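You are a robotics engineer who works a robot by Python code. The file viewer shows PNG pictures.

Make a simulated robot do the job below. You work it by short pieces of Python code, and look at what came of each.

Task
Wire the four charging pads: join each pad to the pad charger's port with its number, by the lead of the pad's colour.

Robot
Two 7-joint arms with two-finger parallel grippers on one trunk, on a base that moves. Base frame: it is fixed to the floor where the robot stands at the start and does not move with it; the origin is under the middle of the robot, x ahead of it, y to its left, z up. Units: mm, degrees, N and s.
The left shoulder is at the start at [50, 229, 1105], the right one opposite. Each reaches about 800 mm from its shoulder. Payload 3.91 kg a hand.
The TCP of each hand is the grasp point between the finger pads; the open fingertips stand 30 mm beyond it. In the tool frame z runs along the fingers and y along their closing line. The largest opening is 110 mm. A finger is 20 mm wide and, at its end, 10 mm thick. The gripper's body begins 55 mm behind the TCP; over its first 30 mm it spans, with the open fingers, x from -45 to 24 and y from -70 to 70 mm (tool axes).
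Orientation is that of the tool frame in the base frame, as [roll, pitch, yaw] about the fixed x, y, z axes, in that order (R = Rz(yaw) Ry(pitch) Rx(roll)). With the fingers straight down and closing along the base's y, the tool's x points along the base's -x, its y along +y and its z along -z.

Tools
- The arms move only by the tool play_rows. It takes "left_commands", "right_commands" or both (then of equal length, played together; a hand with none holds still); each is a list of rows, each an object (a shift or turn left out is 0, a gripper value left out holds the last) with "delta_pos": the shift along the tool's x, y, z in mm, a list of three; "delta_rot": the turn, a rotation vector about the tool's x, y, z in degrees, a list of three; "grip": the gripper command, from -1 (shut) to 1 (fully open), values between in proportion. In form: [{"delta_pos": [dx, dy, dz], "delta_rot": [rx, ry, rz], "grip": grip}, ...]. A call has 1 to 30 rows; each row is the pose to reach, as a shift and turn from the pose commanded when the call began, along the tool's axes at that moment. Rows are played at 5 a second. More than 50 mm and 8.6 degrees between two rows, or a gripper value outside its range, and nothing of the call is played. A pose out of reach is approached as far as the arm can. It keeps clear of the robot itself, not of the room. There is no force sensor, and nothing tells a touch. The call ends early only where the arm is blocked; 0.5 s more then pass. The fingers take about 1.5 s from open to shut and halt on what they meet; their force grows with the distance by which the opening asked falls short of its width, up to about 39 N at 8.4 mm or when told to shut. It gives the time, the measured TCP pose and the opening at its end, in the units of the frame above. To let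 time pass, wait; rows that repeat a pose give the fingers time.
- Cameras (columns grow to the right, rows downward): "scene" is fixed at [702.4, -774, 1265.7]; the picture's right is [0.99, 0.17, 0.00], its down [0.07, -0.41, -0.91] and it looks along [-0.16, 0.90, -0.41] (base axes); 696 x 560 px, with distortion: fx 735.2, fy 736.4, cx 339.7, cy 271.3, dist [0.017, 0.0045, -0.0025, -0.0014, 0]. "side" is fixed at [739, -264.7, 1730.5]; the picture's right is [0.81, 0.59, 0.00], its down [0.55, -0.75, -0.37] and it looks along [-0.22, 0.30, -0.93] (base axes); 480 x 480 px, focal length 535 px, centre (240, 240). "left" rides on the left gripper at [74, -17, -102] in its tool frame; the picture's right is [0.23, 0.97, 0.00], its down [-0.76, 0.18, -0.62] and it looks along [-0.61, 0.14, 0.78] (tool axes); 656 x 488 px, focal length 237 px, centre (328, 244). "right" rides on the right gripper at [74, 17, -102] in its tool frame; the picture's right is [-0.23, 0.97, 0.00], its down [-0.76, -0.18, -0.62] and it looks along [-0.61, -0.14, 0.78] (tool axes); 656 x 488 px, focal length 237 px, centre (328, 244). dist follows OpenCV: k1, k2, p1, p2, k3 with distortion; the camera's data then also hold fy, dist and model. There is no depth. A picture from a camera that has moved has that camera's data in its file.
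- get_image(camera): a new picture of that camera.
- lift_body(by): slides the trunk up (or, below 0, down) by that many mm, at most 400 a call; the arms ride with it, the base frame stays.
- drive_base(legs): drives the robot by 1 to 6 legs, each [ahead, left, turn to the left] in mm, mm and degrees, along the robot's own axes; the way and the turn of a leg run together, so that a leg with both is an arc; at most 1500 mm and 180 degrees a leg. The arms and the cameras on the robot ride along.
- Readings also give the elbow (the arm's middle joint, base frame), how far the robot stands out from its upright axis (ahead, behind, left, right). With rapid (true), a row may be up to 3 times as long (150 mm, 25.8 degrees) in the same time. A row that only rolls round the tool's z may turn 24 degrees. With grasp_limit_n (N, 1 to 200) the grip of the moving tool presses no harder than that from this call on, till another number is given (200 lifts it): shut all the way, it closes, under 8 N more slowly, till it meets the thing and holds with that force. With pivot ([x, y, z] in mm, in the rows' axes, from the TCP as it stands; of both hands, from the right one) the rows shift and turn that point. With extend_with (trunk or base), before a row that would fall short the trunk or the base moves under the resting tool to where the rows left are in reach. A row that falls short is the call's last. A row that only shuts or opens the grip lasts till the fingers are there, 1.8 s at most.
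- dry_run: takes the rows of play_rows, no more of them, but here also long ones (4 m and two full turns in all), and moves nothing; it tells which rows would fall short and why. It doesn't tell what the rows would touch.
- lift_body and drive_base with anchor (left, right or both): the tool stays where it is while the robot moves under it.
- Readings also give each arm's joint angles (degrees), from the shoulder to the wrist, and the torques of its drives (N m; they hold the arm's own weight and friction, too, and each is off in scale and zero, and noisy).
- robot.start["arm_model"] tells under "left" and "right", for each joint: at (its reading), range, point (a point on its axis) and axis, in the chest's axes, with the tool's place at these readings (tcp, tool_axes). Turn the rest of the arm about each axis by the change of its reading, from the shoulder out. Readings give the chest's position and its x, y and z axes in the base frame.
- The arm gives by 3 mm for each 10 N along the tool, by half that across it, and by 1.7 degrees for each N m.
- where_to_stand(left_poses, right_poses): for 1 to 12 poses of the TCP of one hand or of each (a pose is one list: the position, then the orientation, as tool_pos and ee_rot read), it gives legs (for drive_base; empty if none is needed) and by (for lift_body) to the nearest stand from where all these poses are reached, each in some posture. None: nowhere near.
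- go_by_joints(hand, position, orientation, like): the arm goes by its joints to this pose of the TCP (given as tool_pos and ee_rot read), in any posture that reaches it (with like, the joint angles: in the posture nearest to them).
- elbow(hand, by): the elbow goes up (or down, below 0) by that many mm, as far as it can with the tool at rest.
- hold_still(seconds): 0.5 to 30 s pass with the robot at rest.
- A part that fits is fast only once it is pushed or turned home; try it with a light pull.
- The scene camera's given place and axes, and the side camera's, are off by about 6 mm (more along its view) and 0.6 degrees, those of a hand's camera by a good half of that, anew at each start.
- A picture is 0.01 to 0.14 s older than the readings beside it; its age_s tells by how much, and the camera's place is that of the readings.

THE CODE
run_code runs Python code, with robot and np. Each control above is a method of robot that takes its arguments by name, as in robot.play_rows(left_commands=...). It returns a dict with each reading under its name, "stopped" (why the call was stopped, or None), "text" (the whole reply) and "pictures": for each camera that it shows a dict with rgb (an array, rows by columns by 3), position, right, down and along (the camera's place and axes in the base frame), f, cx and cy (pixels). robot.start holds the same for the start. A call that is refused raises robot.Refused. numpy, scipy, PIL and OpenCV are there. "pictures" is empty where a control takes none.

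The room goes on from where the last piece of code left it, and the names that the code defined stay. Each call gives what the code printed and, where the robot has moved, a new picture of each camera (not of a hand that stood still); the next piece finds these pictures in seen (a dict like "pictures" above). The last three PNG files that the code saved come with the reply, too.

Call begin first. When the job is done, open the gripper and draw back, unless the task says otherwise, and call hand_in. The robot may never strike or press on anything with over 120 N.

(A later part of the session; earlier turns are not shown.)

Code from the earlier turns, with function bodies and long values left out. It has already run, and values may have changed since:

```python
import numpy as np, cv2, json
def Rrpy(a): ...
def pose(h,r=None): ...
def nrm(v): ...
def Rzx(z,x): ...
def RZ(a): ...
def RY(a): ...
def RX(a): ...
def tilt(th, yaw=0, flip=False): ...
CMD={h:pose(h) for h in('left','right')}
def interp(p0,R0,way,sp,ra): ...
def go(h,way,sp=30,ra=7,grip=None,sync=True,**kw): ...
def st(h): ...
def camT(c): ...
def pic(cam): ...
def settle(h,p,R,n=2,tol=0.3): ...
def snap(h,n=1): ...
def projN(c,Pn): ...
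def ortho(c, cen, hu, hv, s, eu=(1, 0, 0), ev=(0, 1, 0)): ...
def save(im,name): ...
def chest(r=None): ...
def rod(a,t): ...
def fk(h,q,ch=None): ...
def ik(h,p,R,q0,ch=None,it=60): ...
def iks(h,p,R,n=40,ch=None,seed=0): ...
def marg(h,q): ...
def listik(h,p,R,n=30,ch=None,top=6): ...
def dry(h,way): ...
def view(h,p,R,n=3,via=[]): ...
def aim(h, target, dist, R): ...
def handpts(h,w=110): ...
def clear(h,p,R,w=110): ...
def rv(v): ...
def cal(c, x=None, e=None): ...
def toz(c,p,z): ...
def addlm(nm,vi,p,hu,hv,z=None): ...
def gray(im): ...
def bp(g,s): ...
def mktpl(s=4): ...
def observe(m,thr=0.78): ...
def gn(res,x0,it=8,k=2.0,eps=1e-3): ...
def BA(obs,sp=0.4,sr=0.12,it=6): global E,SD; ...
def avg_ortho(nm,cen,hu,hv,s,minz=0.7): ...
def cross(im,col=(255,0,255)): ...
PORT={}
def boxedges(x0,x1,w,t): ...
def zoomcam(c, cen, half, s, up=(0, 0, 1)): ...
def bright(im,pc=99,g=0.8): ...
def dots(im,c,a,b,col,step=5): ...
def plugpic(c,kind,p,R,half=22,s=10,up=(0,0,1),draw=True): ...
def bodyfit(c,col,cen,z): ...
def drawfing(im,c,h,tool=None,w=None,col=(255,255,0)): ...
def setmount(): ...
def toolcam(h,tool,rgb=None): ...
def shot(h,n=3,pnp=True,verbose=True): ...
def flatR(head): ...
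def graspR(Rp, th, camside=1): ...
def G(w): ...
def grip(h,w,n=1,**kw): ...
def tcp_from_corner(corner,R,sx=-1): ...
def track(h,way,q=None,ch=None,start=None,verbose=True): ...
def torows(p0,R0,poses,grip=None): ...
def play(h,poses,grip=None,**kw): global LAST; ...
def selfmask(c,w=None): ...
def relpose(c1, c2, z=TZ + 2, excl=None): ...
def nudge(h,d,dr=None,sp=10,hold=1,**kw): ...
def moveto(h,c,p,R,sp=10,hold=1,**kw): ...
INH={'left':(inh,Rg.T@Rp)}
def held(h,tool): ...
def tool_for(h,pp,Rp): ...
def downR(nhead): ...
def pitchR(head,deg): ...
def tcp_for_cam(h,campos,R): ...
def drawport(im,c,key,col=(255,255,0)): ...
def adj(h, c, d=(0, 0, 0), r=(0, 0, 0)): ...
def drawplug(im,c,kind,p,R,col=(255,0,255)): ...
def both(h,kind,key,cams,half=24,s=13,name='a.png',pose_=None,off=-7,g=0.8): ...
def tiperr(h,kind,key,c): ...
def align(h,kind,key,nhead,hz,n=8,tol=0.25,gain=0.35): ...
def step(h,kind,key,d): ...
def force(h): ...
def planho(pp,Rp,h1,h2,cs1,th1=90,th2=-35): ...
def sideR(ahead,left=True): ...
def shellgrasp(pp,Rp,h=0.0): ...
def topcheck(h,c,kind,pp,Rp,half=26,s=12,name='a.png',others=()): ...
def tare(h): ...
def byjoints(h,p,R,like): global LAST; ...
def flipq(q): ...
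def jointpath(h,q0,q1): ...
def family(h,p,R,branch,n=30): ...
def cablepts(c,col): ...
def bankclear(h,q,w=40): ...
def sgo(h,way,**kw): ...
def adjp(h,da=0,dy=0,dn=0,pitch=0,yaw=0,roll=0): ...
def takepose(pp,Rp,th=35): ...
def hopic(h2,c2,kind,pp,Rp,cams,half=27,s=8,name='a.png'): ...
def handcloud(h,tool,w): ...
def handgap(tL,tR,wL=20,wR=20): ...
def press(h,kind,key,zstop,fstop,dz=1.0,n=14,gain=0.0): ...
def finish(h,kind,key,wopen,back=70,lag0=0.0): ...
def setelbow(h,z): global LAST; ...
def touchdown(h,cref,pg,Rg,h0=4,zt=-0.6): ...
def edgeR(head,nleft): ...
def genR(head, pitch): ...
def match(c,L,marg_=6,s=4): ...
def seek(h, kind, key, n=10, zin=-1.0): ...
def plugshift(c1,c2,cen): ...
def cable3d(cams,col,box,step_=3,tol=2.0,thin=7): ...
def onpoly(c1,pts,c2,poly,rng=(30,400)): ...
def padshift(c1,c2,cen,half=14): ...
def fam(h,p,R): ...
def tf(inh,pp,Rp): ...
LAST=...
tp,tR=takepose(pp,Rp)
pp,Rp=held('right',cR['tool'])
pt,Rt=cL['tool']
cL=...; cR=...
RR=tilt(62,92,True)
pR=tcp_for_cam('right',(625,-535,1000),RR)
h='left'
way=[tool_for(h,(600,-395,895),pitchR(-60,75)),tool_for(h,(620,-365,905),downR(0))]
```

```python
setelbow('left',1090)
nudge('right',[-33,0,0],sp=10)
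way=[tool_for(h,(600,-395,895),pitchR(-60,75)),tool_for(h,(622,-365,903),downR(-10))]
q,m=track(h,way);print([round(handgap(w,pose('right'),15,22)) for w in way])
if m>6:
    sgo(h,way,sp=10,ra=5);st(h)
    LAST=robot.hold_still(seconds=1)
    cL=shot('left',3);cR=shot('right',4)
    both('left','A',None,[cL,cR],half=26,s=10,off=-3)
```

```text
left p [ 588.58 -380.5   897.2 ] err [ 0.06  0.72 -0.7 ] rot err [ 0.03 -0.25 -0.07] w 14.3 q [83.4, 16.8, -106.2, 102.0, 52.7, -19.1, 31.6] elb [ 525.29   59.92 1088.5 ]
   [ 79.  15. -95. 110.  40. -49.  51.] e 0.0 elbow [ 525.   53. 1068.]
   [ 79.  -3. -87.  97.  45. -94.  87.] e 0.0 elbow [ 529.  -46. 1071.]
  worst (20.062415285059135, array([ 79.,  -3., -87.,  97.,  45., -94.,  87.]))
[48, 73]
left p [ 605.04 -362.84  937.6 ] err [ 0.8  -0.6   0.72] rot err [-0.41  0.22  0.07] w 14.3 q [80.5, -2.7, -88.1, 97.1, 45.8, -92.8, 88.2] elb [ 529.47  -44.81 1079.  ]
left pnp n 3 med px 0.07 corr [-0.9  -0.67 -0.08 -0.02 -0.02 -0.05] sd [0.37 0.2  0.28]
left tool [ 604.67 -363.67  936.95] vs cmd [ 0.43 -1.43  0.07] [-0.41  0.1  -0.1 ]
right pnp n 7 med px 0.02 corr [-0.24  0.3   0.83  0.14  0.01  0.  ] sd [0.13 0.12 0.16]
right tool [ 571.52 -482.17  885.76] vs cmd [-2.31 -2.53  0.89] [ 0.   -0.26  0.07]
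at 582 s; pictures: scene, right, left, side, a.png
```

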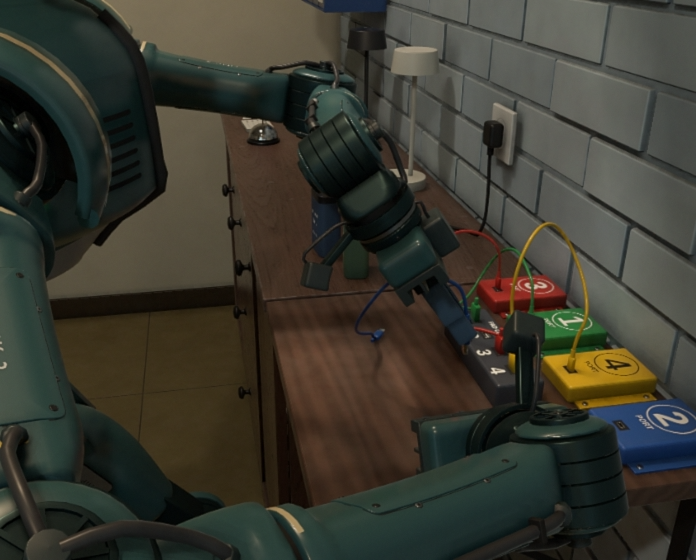

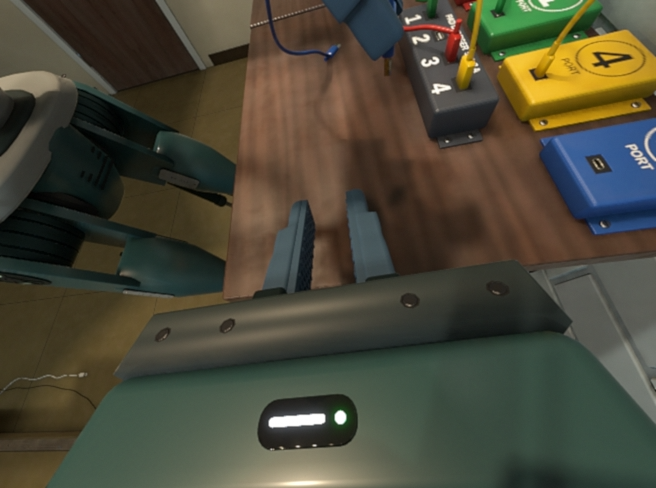

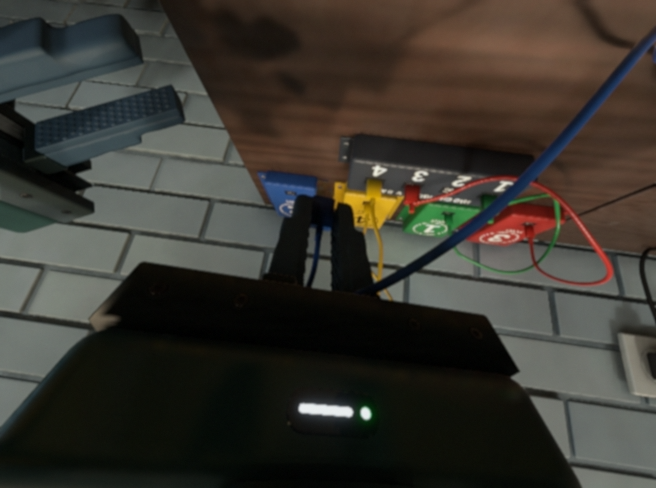

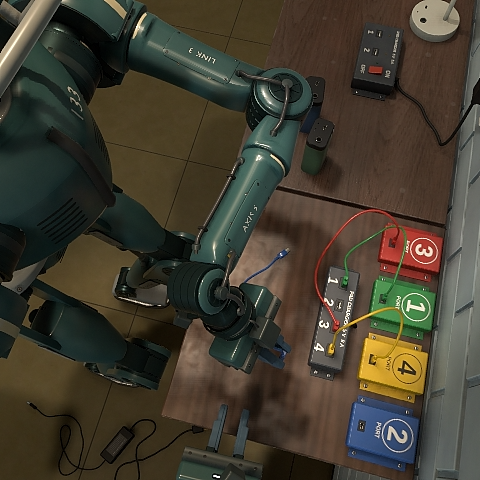

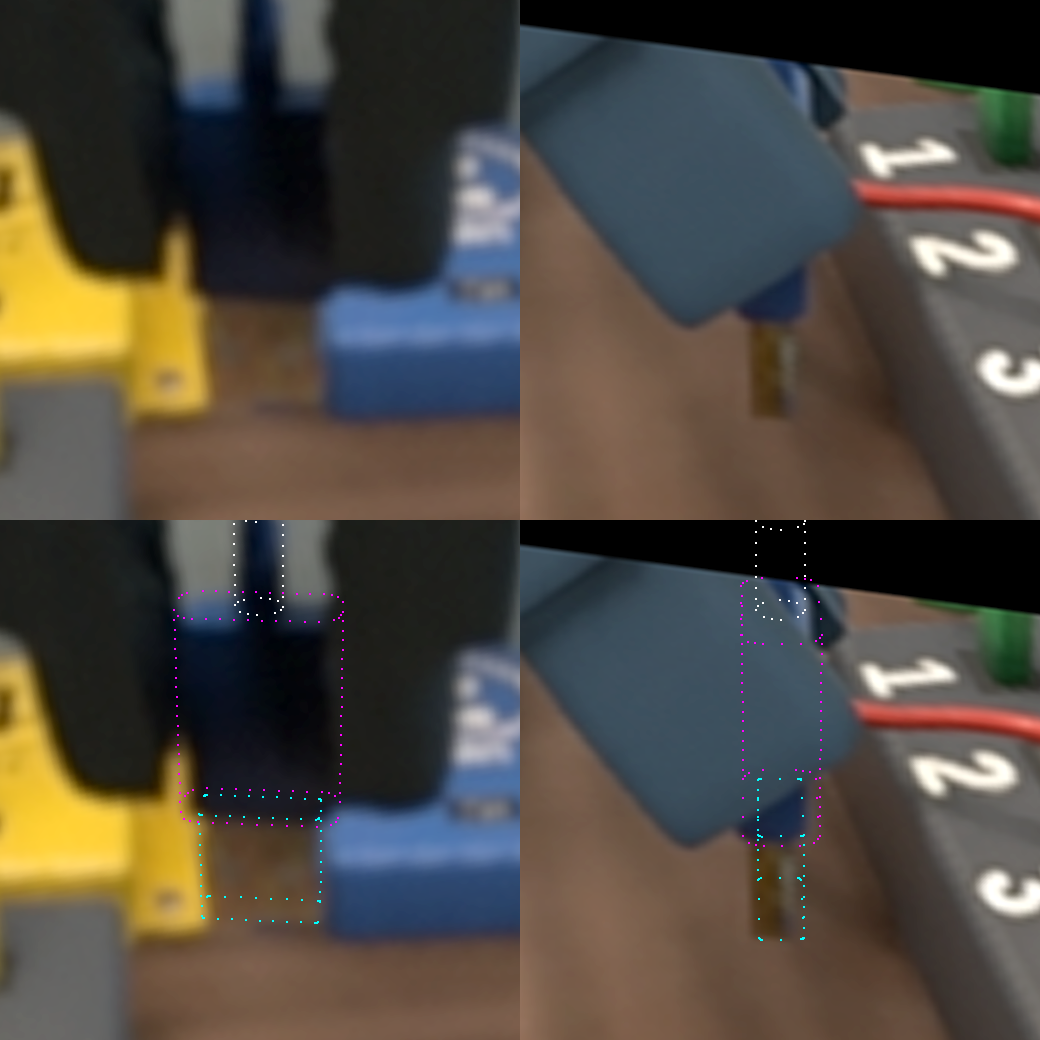

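```python
adjp('left',dn=-0.5)
way=[tool_for(h,(615,-255,895),downR(-3)),tool_for(h,(690,-243,885),downR(0))]
q,m=track(h,way)
if m>6:
    sgo(h,way,sp=8,ra=5);st(h)
RR=tilt(68,90,True);pR=tcp_for_cam('right',(688,-440,985),RR);print(pR,clear('right',pR,RR,22))
q,m=track('right',[(pR,RR)]);print(handgap(pose('left'),(pR,RR),15,22))
LAST=robot.hold_still(seconds=1)
```

```text
[ 79.  15. -89. 115.  45. -97.  95.] e 0.0 elbow [ 526.   49. 1071.]
   [ 79.  16. -88. 102.  45. -89.  86.] e 0.0 elbow [ 525.   54. 1073.]
  worst (17.575643454412926, array([ 79.,  15., -89., 115.,  45., -97.,  95.]))
left p [ 672.88 -241.21  919.3 ] err [0.35 2.16 0.42] rot err [0.38 0.05 0.14] w 14.3 q [79.0, 15.8, -87.8, 102.1, 44.5, -89.5, 86.1] elb [ 524.02   53.86 1071.2 ]
[ 671.77 -372.31  876.35] wall 130, low(body) z 855, low(tips) z 856
   [ 45.  43. -51.  80. 125. -65.  99.] e 0.0 elbow [ 396. -667.  967.]
  worst (33.41093582654477, array([ 35.,  63., -47.,  96., 131., -67.,  95.]))
75.88396700343266
at 588 s; pictures: scene, left, side
```

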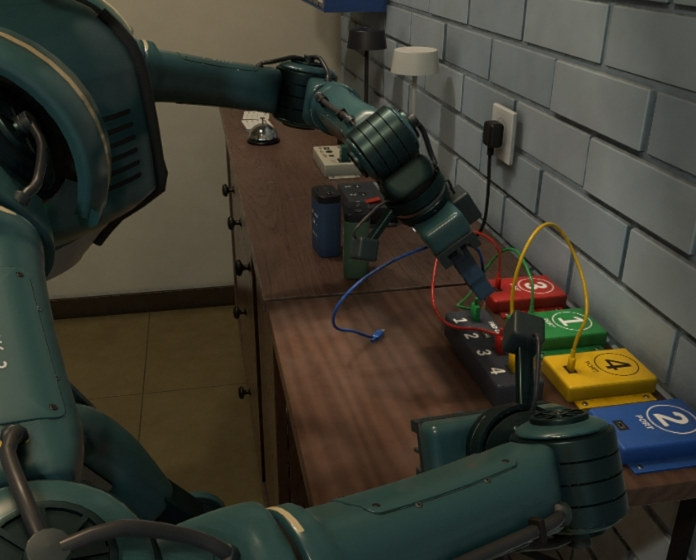

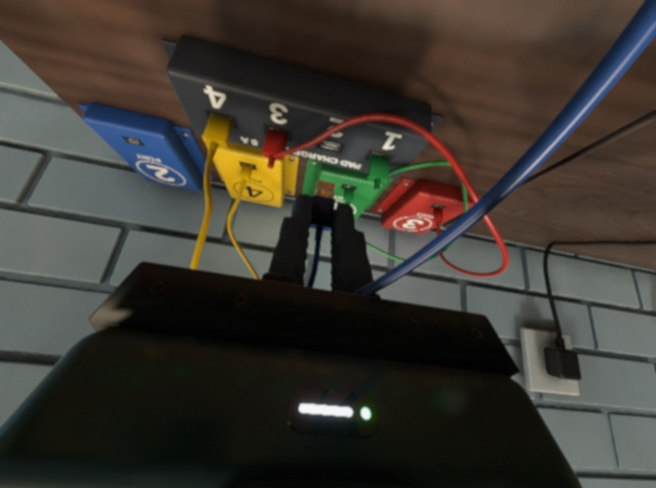

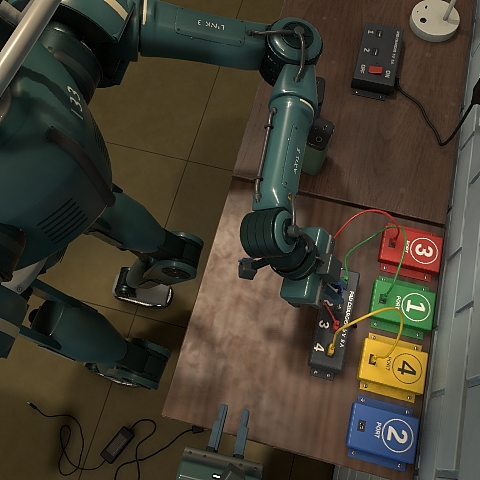

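```python
pR=tcp_for_cam('right',(686,-455,990),RR)
sgo('right',[(pR+[-40,-40,5],RR),(pR,RR)],sp=15,grip=G(10));st('right')
cL=shot('left',3);cR=shot('right',4)
both('left','A','2',[cL,cR],half=36,s=7.5,off=10)
```

```text
right p [ 671.47 -386.54  883.2 ] err [1.69 0.77 1.85] rot err [-0.2   0.26 -0.15] w 10.0 q [44.7, 44.2, -50.6, 80.4, 125.3, -66.5, 99.0] elb [ 392.  -669.4  968.8]
left pnp n 7 med px 0.03 corr [-0.45 -0.41  0.19 -0.09  0.06 -0.12] sd [0.08 0.06 0.08]
left tool [ 671.96 -242.76  919.05] vs cmd [-0.57  0.61  0.18] [ 0.24  0.03 -0.12]
right pnp n 12 med px 0.03 corr [-0.2   0.37  0.18  0.13 -0.08 -0.09] sd [0.07 0.09 0.1 ]
right tool [ 671.13 -386.16  882.68] vs cmd [1.36 1.15 1.33] [-0.14  0.2  -0.26]
tip - port [-9.05  0.41 38.77] axis [-0.001, 0.004, -1.0] n [1.0, -0.002, -0.001]
at 590 s; pictures: scene, right, side, a.png
```

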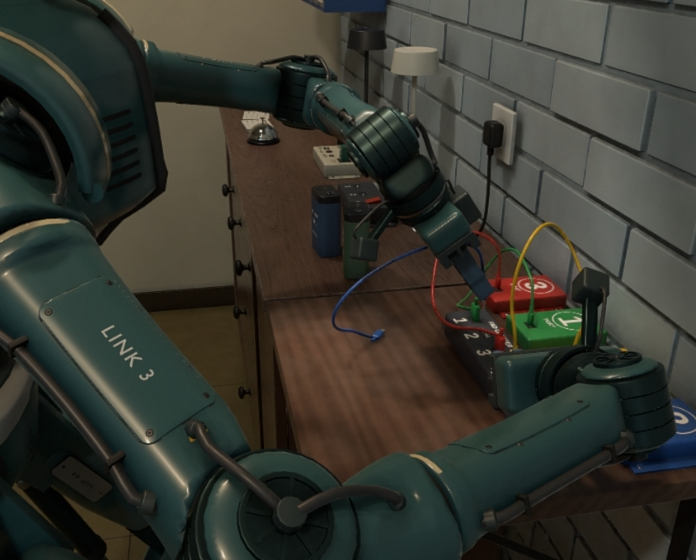

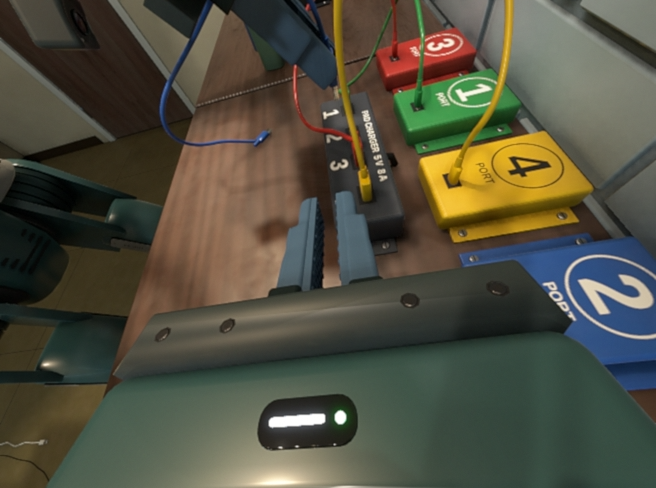

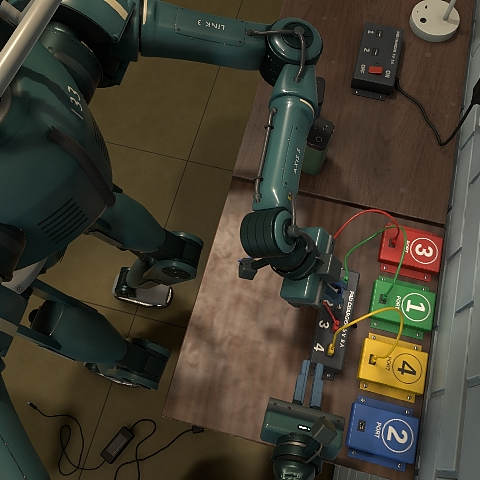

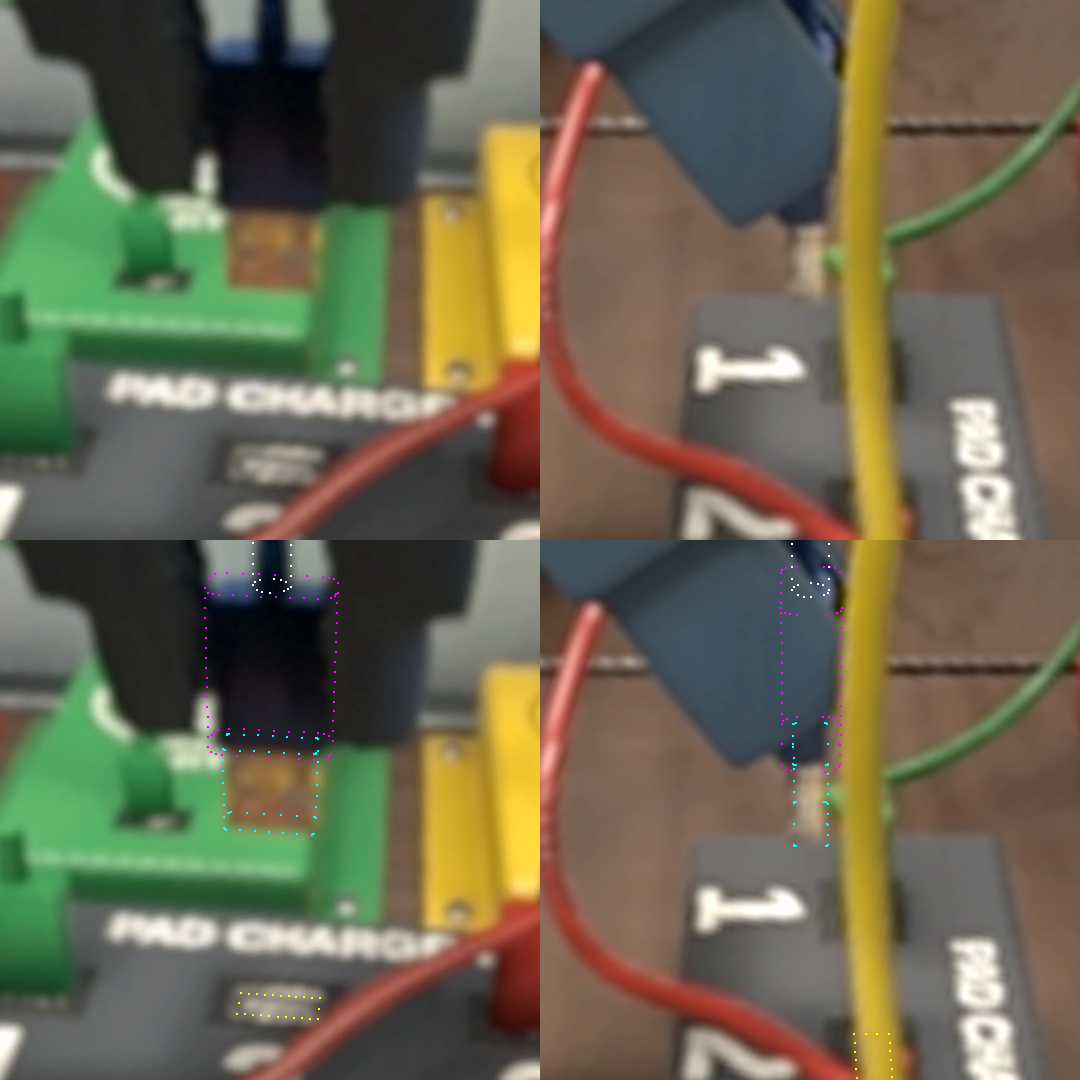

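```python
nudge('left',[-10,0,-4],sp=6);nudge('right',[-10,12,-3],sp=6)
cL=shot('left',3);cR=shot('right',8)
pp,Rp=held('left',cL['tool']);print(Rp.T@(cR['position']-pp))
z=zoomcam(cR,pp+Rp@[-12,0,0],36,12);im=bright(z['rgb'],99,.65);im2=im.copy();drawplug(im2,z,'A',pp,Rp);drawfing(im2,z,'left',cL['tool'])
save(np.hstack([im[:,150:-150],im2[:,150:-150]]),'a.png')
```

```text
left pnp n 6 med px 0.04 corr [-0.34  1.17  0.47 -0.07  0.1   0.06] sd [0.1  0.07 0.09]
left tool [ 662.46 -243.05  915.54] vs cmd [-0.08  0.32  0.66] [ 0.27  0.01 -0.09]
right pnp n 14 med px 0.03 corr [-0.38  0.18  0.03  0.09 -0.02 -0.07] sd [0.06 0.05 0.06]
right tool [ 661.63 -374.16  880.  ] vs cmd [1.86 1.16 1.64] [-0.16  0.18 -0.29]
[-108.05 -198.57   -1.77]
at 592 s; pictures: scene, right, left, side, a.png
```

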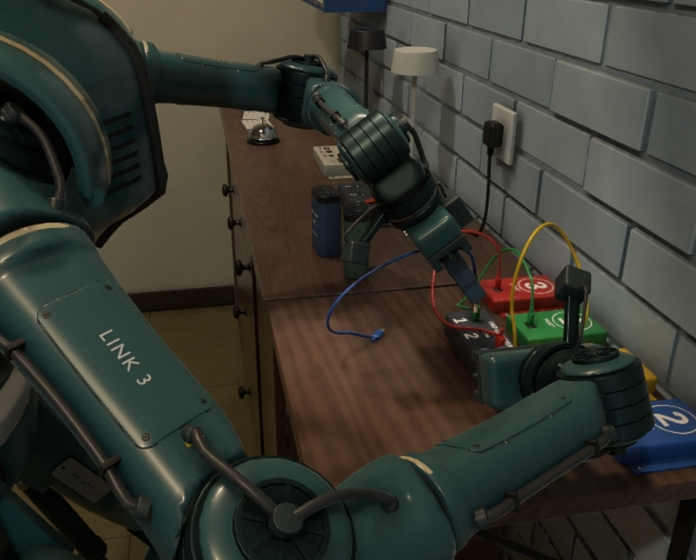

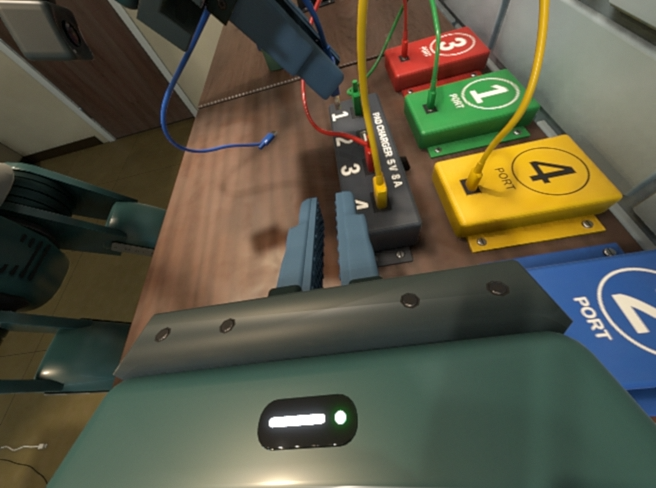

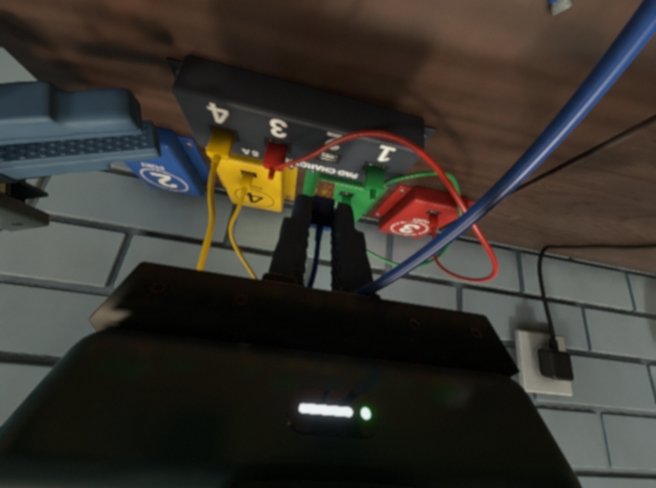

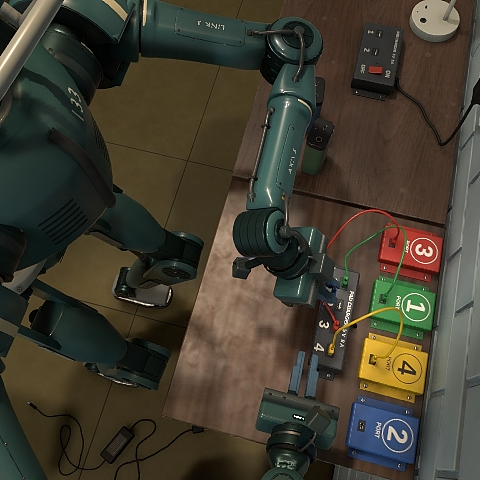

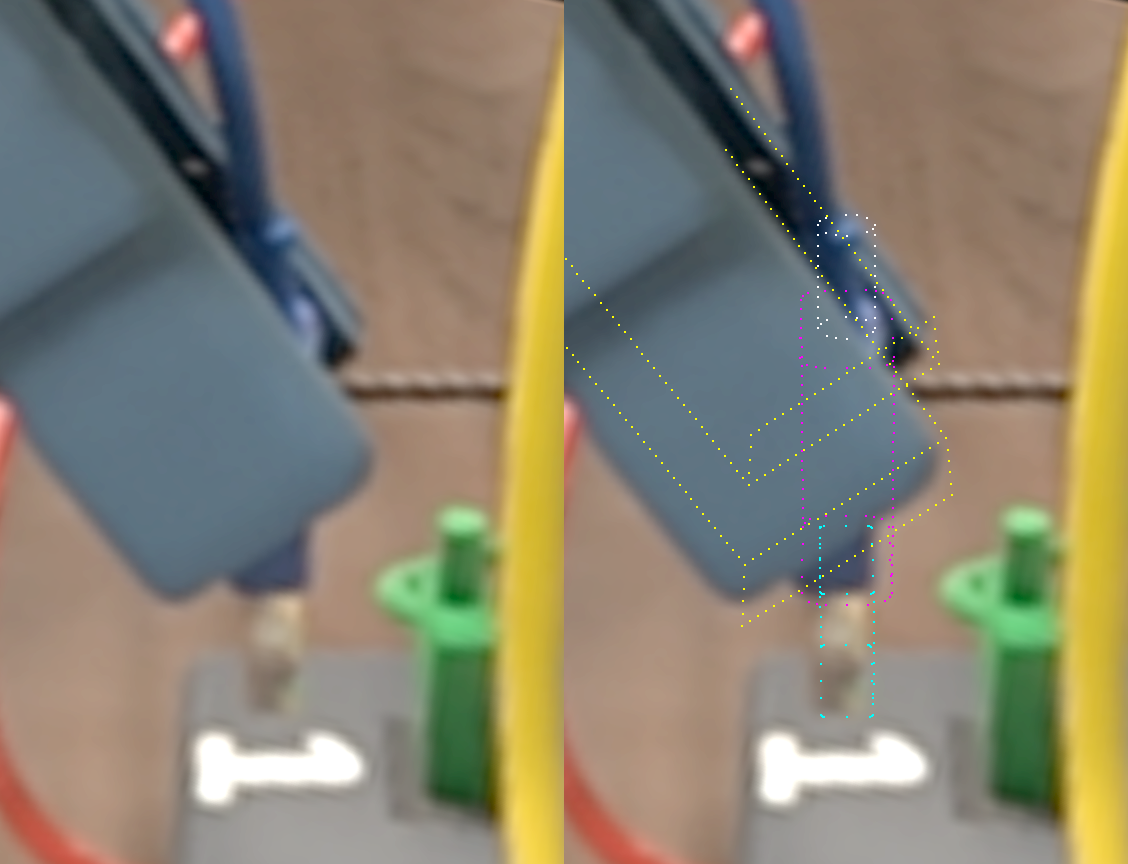

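```python
adjp('left',dn=-0.6,dy=-0.2)
nudge('right',[0,-25,3],sp=10)
h='left'
tp,tR=tool_for(h,PORT['2']+[0,0,12+7],downR(0))
moveto(h,cL,tp+[2,0,24],tR,sp=7)
nudge(h,[0,0,-20],sp=5)
c=shot(h,2,verbose=False);print(tiperr(h,'A','2',c))
moveto(h,c,tp,tR,sp=4)
c=shot(h,3);cR=shot('right',3)
both(h,'A','2',[c,cR],half=30,s=9,off=3)
```

```text
[ 2.74 -1.36  9.44]
left pnp n 6 med px 0.03 corr [ 0.33  0.    1.05 -0.05  0.03 -0.02] sd [0.07 0.05 0.06]
left tool [ 681.36 -242.33  887.47] vs cmd [ 0.29 -0.43 -0.75] [ 0.06 -0.34 -0.35]
right pnp n 14 med px 0.03 corr [ 0.52  0.07  0.    0.06 -0.1  -0.15] sd [0.06 0.06 0.07]
right tool [ 661.59 -399.45  882.07] vs cmd [1.82 0.86 0.72] [-0.18  0.16 -0.34]
tip - port [-0.09  0.37  7.25] axis [0.003, -0.002, -1.0] n [1.0, -0.002, 0.003]
at 596 s; pictures: scene, right, left, side, a.png
```

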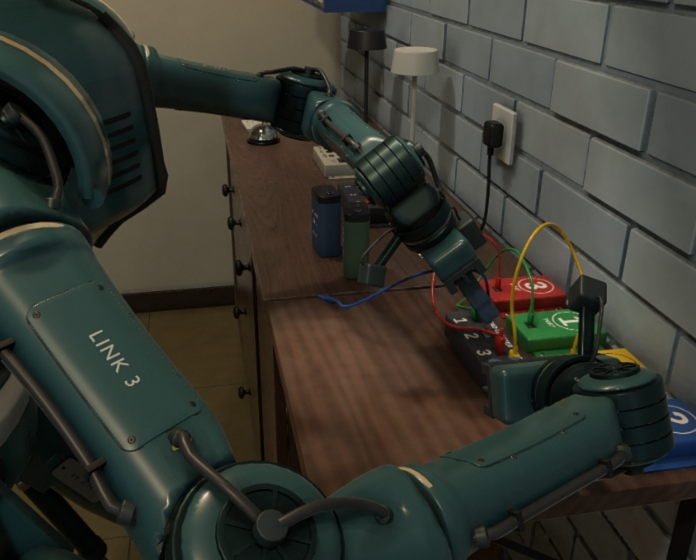

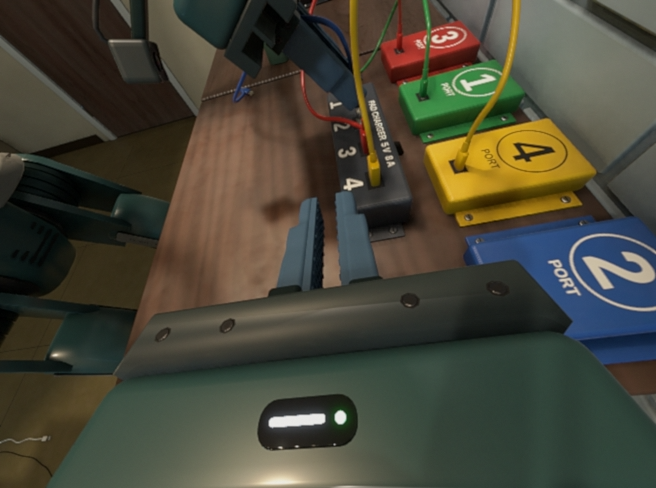

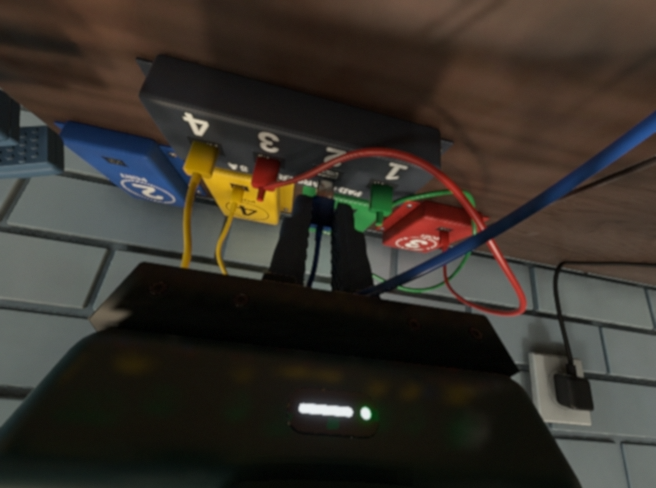

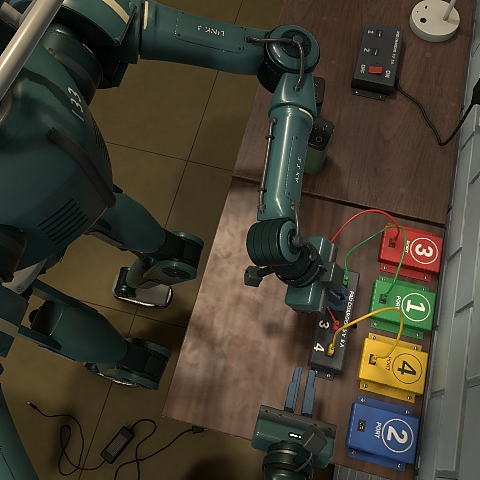

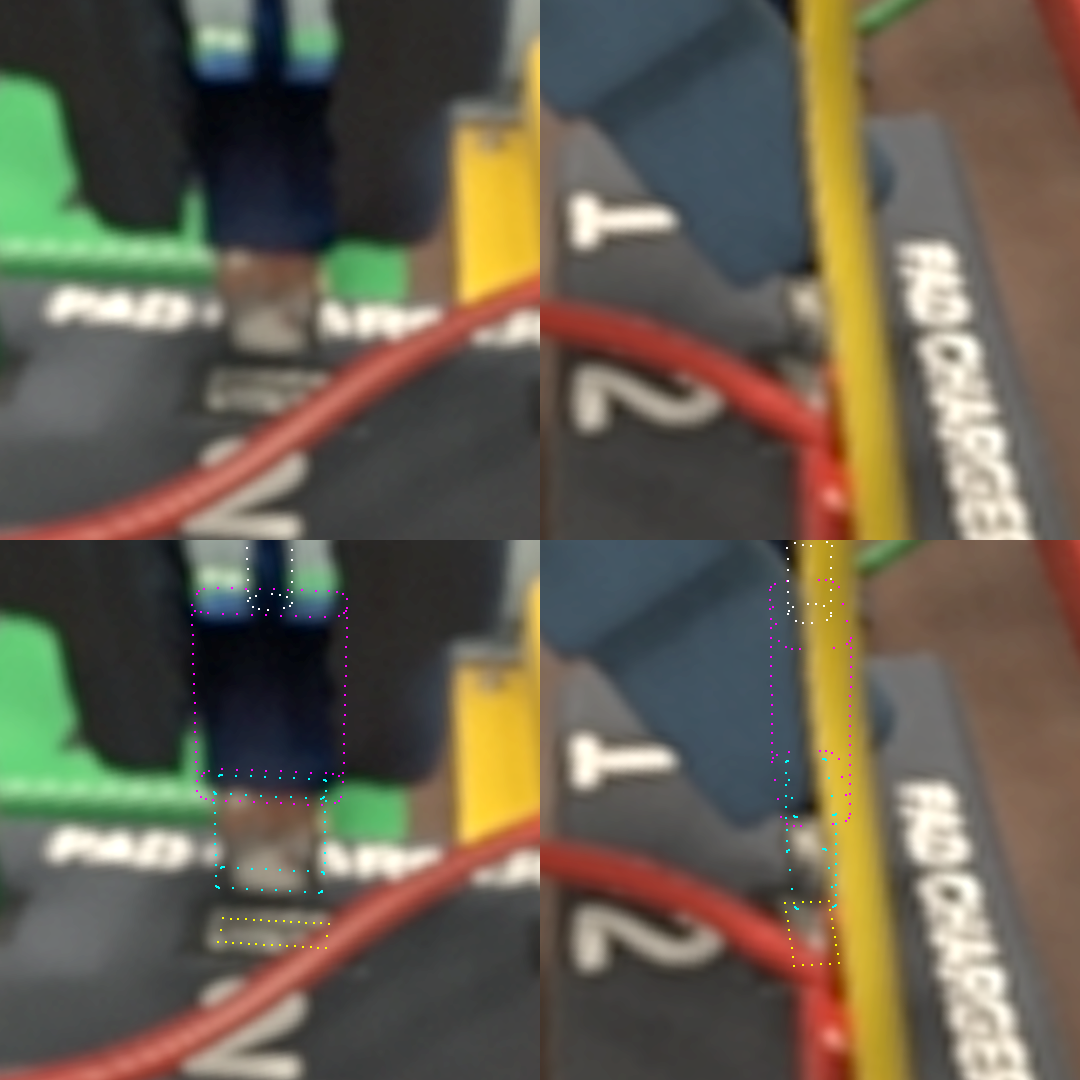

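```python
PORT['2']=PORT['2']+[0.15,0.1,0]
nudge(h,[0.1,-0.15,-5.2],sp=4)
c=align(h,'A','2',0,1.4,n=5)
lag0=(c['tool'][0]-CMD[h][0])[2];print('lag0',lag0)
tare(h)
c,e=press(h,'A','2',-2.5,4.5,1.0,8)
both(h,'A','2',[c],half=24,s=10,off=3)
```

```text
tip-port [-0.34 -0.62  2.34] ang [0.11 0.16 0.11] nlm 6 cmd [-0.57  0.66  1.35]
tip-port [-0.04  0.45  2.27] ang [0.12 0.17 0.13] nlm 6 cmd [-0.45  0.88  1.02]
tip-port [-0.13  0.43  2.25] ang [0.12 0.13 0.13] nlm 6 cmd [-0.44  0.72  0.72]
tip-port [-0.32 -0.65  2.27] ang [0.11 0.16 0.13] nlm 6 cmd [-0.39  0.57  0.42]
tip-port [-0.01  0.42  2.22] ang [0.1  0.16 0.1 ] nlm 6 cmd [-0.28  0.8   0.11]
tip-port [-0.36 -0.65  1.22] ang [0.13 0.12 0.12] nlm 6 cmd [-0.28  0.65 -0.17]
lag0 -0.040590111517417427
cmd [-0. -0. -1.] tip-port [-0.12  0.32  0.03] lag [ 0.04 -0.19 -0.25] nlm 6 w 14.3 F [-0.4  0.   0.1]
cmd [ 0. -0. -1.] tip-port [-0.08  0.46 -0.99] lag [ 0.07 -0.06 -0.27] nlm 6 w 14.3 F [-0.1  0.3  0.1]
cmd [ 0. -0. -1.] tip-port [ 0.31  0.17 -1.81] lag [ 0.55 -0.31 -0.05] nlm 6 w 14.3 F [ 3.8 -1.3 -0.8]
cmd [-0. -0. -1.] tip-port [ 0.29  0.19 -1.96] lag [ 0.48 -0.26  0.78] nlm 6 w 14.3 F [ 2.5 -0.7  1.9]
cmd [-0. -0. -1.] tip-port [ 0.31  0.18 -2.26] lag [ 0.48 -0.28  1.47] nlm 6 w 14.3 F [ 3.1 -0.7  2. ]
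cmd [-0. -0. -1.] tip-port [ 0.28  0.16 -3.03] lag [ 0.43 -0.32  1.69] nlm 6 w 14.3 F [ 3.4 -0.7  2.4]
tip - port [ 0.28  0.16 -3.03] axis [0.003, -0.003, -1.0] n [1.0, -0.002, 0.003]
at 603 s; pictures: scene, left, side, a.png
```

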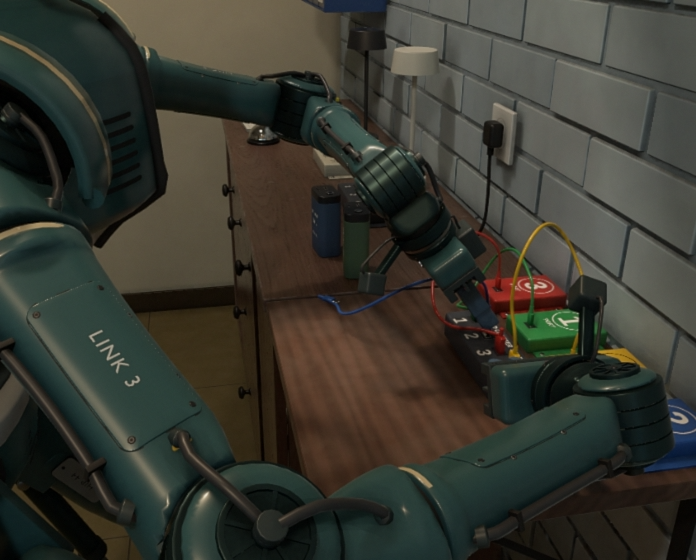

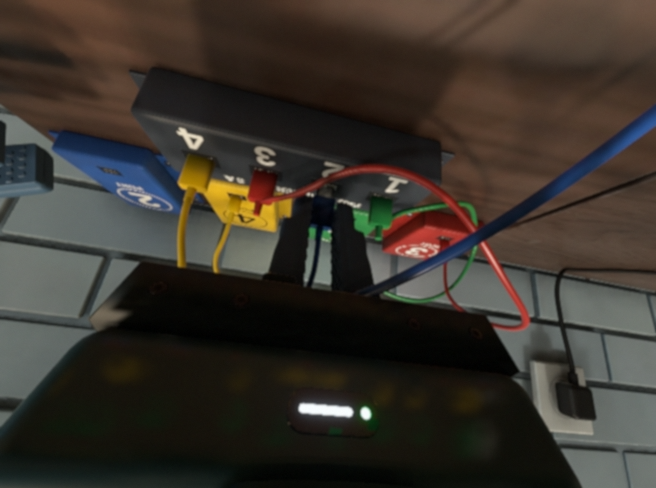

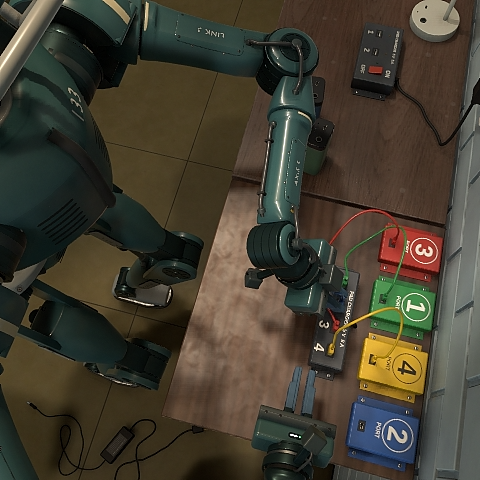

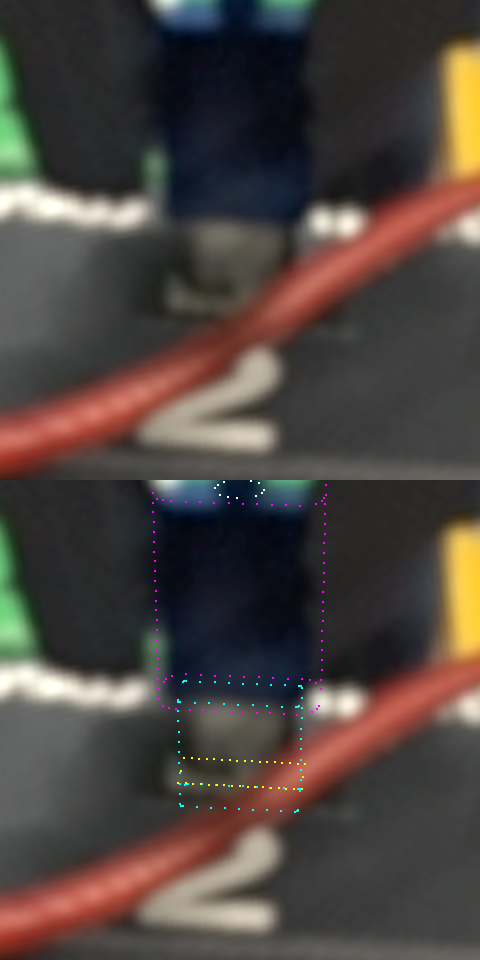

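```python
nudge(h,[0.4,0,0])
c,e=press(h,'A','2',-13.2,18,1.6,16)
both(h,'A','2',[c],half=24,s=10,off=3)
```

```text
cmd [-0.  -0.  -1.6] tip-port [ 0.29  0.15 -4.42] lag [ 0.09 -0.41  1.92] nlm 6 w 14.3 F [0.6 0.5 5.2]
cmd [-0.  -0.  -1.6] tip-port [ 0.32  0.17 -6.16] lag [ 0.1  -0.4   1.77] nlm 5 w 14.3 F [0.2 0.9 5.3]
cmd [-0.  -0.  -1.6] tip-port [ 0.26  0.15 -6.79] lag [-0.02 -0.4   2.72] nlm 5 w 14.3 F [-0.   1.2  7.4]
cmd [-0.  -0.  -1.6] tip-port [ 0.3   0.14 -7.41] lag [-0.06 -0.44  3.68] nlm 5 w 14.3 F [1.  1.1 7.7]
cmd [-0.  -0.  -1.6] tip-port [ 0.3   0.14 -7.43] lag [-0.08 -0.45  5.25] nlm 5 w 14.3 F [-0.4  1.7  9.2]
cmd [-0.  -0.  -1.6] tip-port [ 0.38  0.14 -8.15] lag [-0.1  -0.41  6.09] nlm 5 w 14.3 F [-0.5  2.  11.6]
cmd [-0.  -0.  -1.6] tip-port [ 0.37  0.13 -8.3 ] lag [-0.29 -0.45  7.46] nlm 4 w 14.3 F [-0.5  2.1 12.3]
cmd [-0.  -0.  -1.6] tip-port [  0.4    0.11 -11.89] lag [-0.11 -0.49  5.53] nlm 5 w 14.3 F [-0.6  1.9 11.1]
cmd [-0.  -0.  -1.6] tip-port [  0.48   0.13 -12.46] lag [-0.28 -0.47  6.47] nlm 5 w 14.3 F [ 1.2  1.4 11.9]
cmd [-0.  -0.  -1.6] tip-port [  0.4    0.12 -12.51] lag [-0.33 -0.51  8.04] nlm 5 w 14.3 F [-0.1  1.9 13.7]
cmd [-0.  -0.  -1.6] tip-port [  0.43   0.12 -12.56] lag [-0.35 -0.53  9.56] nlm 5 w 14.3 F [-0.8  2.5 15.6]
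cmd [-0.  -0.  -1.6] tip-port [  0.5    0.1  -12.66] lag [-0.35 -0.52 11.04] nlm 5 w 14.3 F [-1.5  2.9 18.8]
tip - port [  0.5    0.1  -12.66] axis [0.016, -0.001, -1.0] n [1.0, 0.002, 0.016]
at 615 s; pictures: scene, left, side, a.png
```

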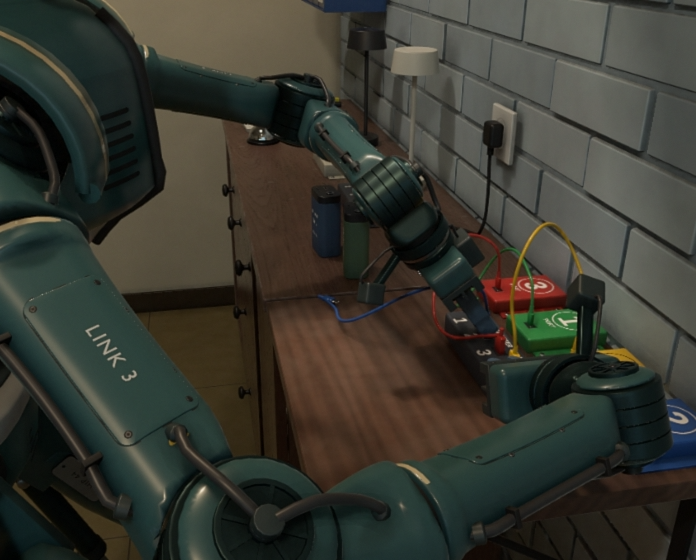

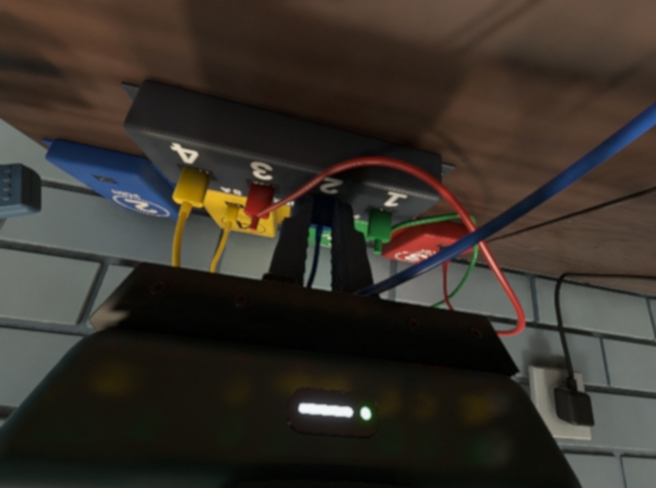

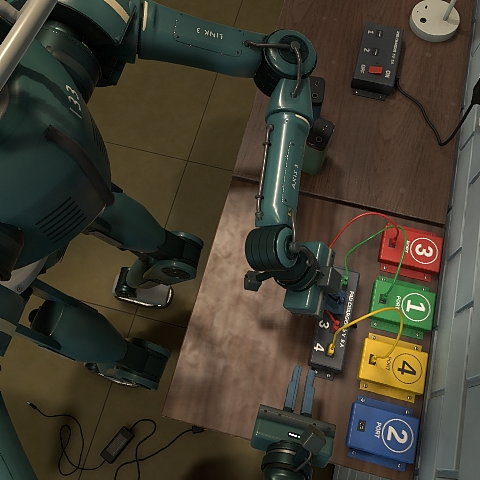

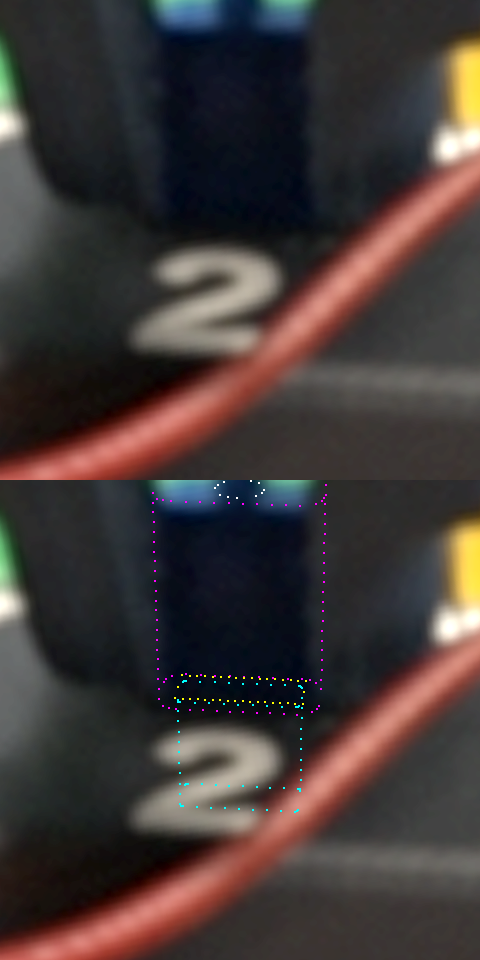

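```python
finish(h,'A','2',23,45,lag0)
LAST=robot.hold_still(seconds=0.5)
c=shot(h,3)
z=zoomcam(c,PORT['2']+[0,0,15],70,5);save(bright(z['rgb'],99.5,.6),'a.png')
```

```text
cmd [0.   0.   6.66] tip-port [  0.48   0.08 -12.62] lag [ 0.05 -0.65  4.58] nlm 5 w 14.3 F [0.9 2.6 7.1]
cmd [0.   0.   4.44] tip-port [  0.38   0.09 -12.63] lag [ 0.33 -0.66  0.28] nlm 5 w 14.3 F [1.2 2.3 0.5]
cmd [0.  0.  2.2] tip-port [  0.37   0.1  -12.6 ] lag [ 0.49 -0.65 -1.83] nlm 5 w 14.3 F [ 1.5  2.4 -3.3]
moved under pull 0.030535623000332635
left pnp n 6 med px 0.01 corr [ 0.08 -0.19  0.46 -0.04  0.01 -0.02] sd [0.1  0.06 0.09]
left tool [ 656.32 -243.44  905.77] vs cmd [ 0.2  -1.16  1.26] [ 0.28  0.11 -0.27]
at 627 s; pictures: scene, left, side, a.png
```

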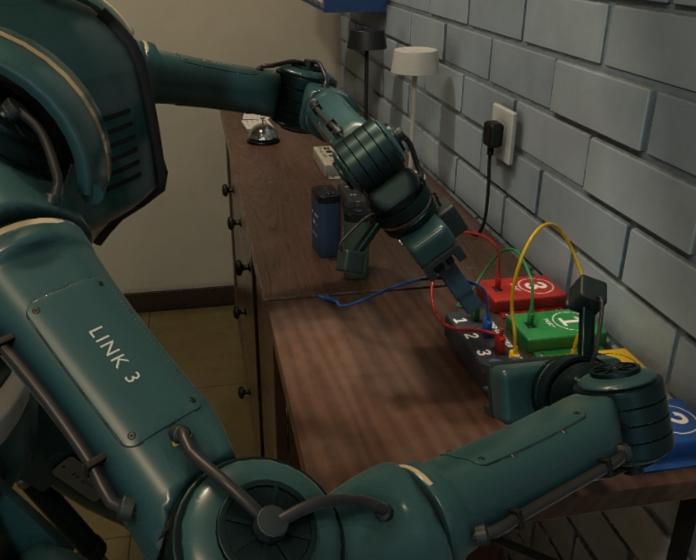

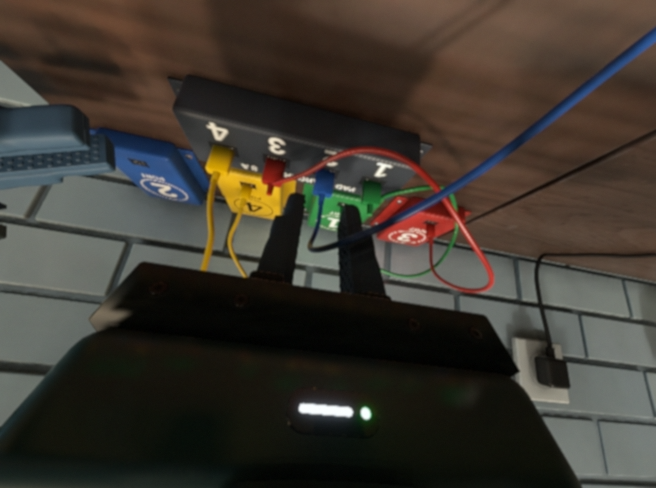

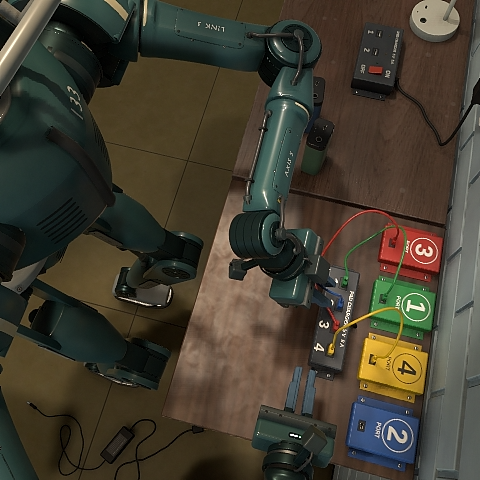

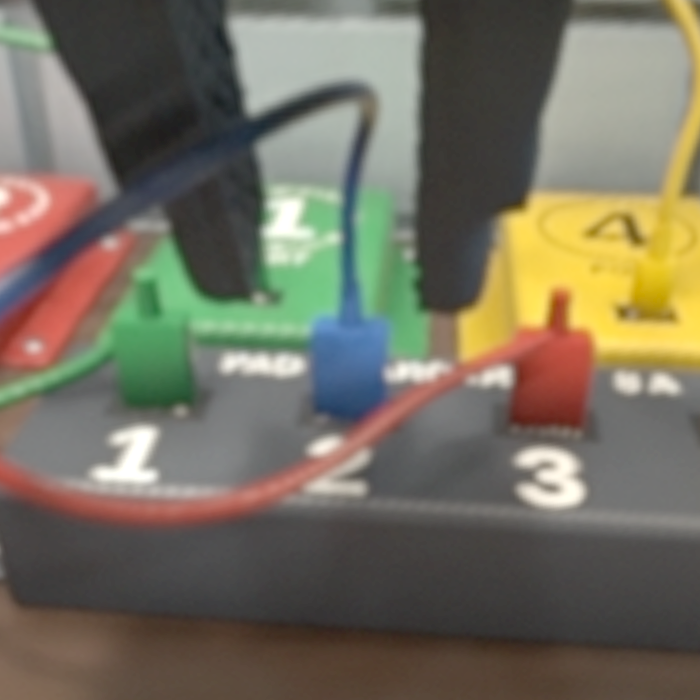

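```python
nudge(h,CMD[h][1]@[0,0,-25]+[0,0,25],sp=8)
nudge(h,[0,0,40],sp=12)
way=[((620,-180,1000),tilt(20,0)),((585,-110,965),tilt(0,0))]
q,m=track(h,way)
if m>5: sgo(h,way,sp=20);st(h)
LAST=robot.hold_still(seconds=1)
cL=shot(h,3);cS=shot('scene',2);cD=shot('side',2)
save(cross(bright(ortho(cL,(530,-80,803),90,110,4),99.7)),'a.png')
```

```text
[  84.   26.  -74.  112.   69. -102.   81.] e 0.0 elbow [ 512.  109. 1106.]
   [  78.   38.  -71.  112.   85. -104.   73.] e 0.0 elbow [ 480.  163. 1084.]
  worst (11.110517182178398, array([  78.,   38.,  -71.,  112.,   85., -104.,   73.]))
left p [ 584.6 -111.1  964.5] err [-0.4 -1.1 -0.5] rot err [-0.2 -0.1 -0. ] w 23.4 q [81.9, 38.0, -75.0, 112.1, 87.7, -101.3, 73.5] elb [ 481.96  162.92 1094.7 ]
left pnp n 4 med px 0.02 corr [-0.02  0.31  0.11 -0.04 -0.01 -0.05] sd [0.21 0.15 0.29]
left tool [ 584.03 -112.37  964.03] vs cmd [-0.97 -2.37 -0.97] [-0.25 -0.22 -0.02]
at 633 s; pictures: scene, left, side, a.png
```

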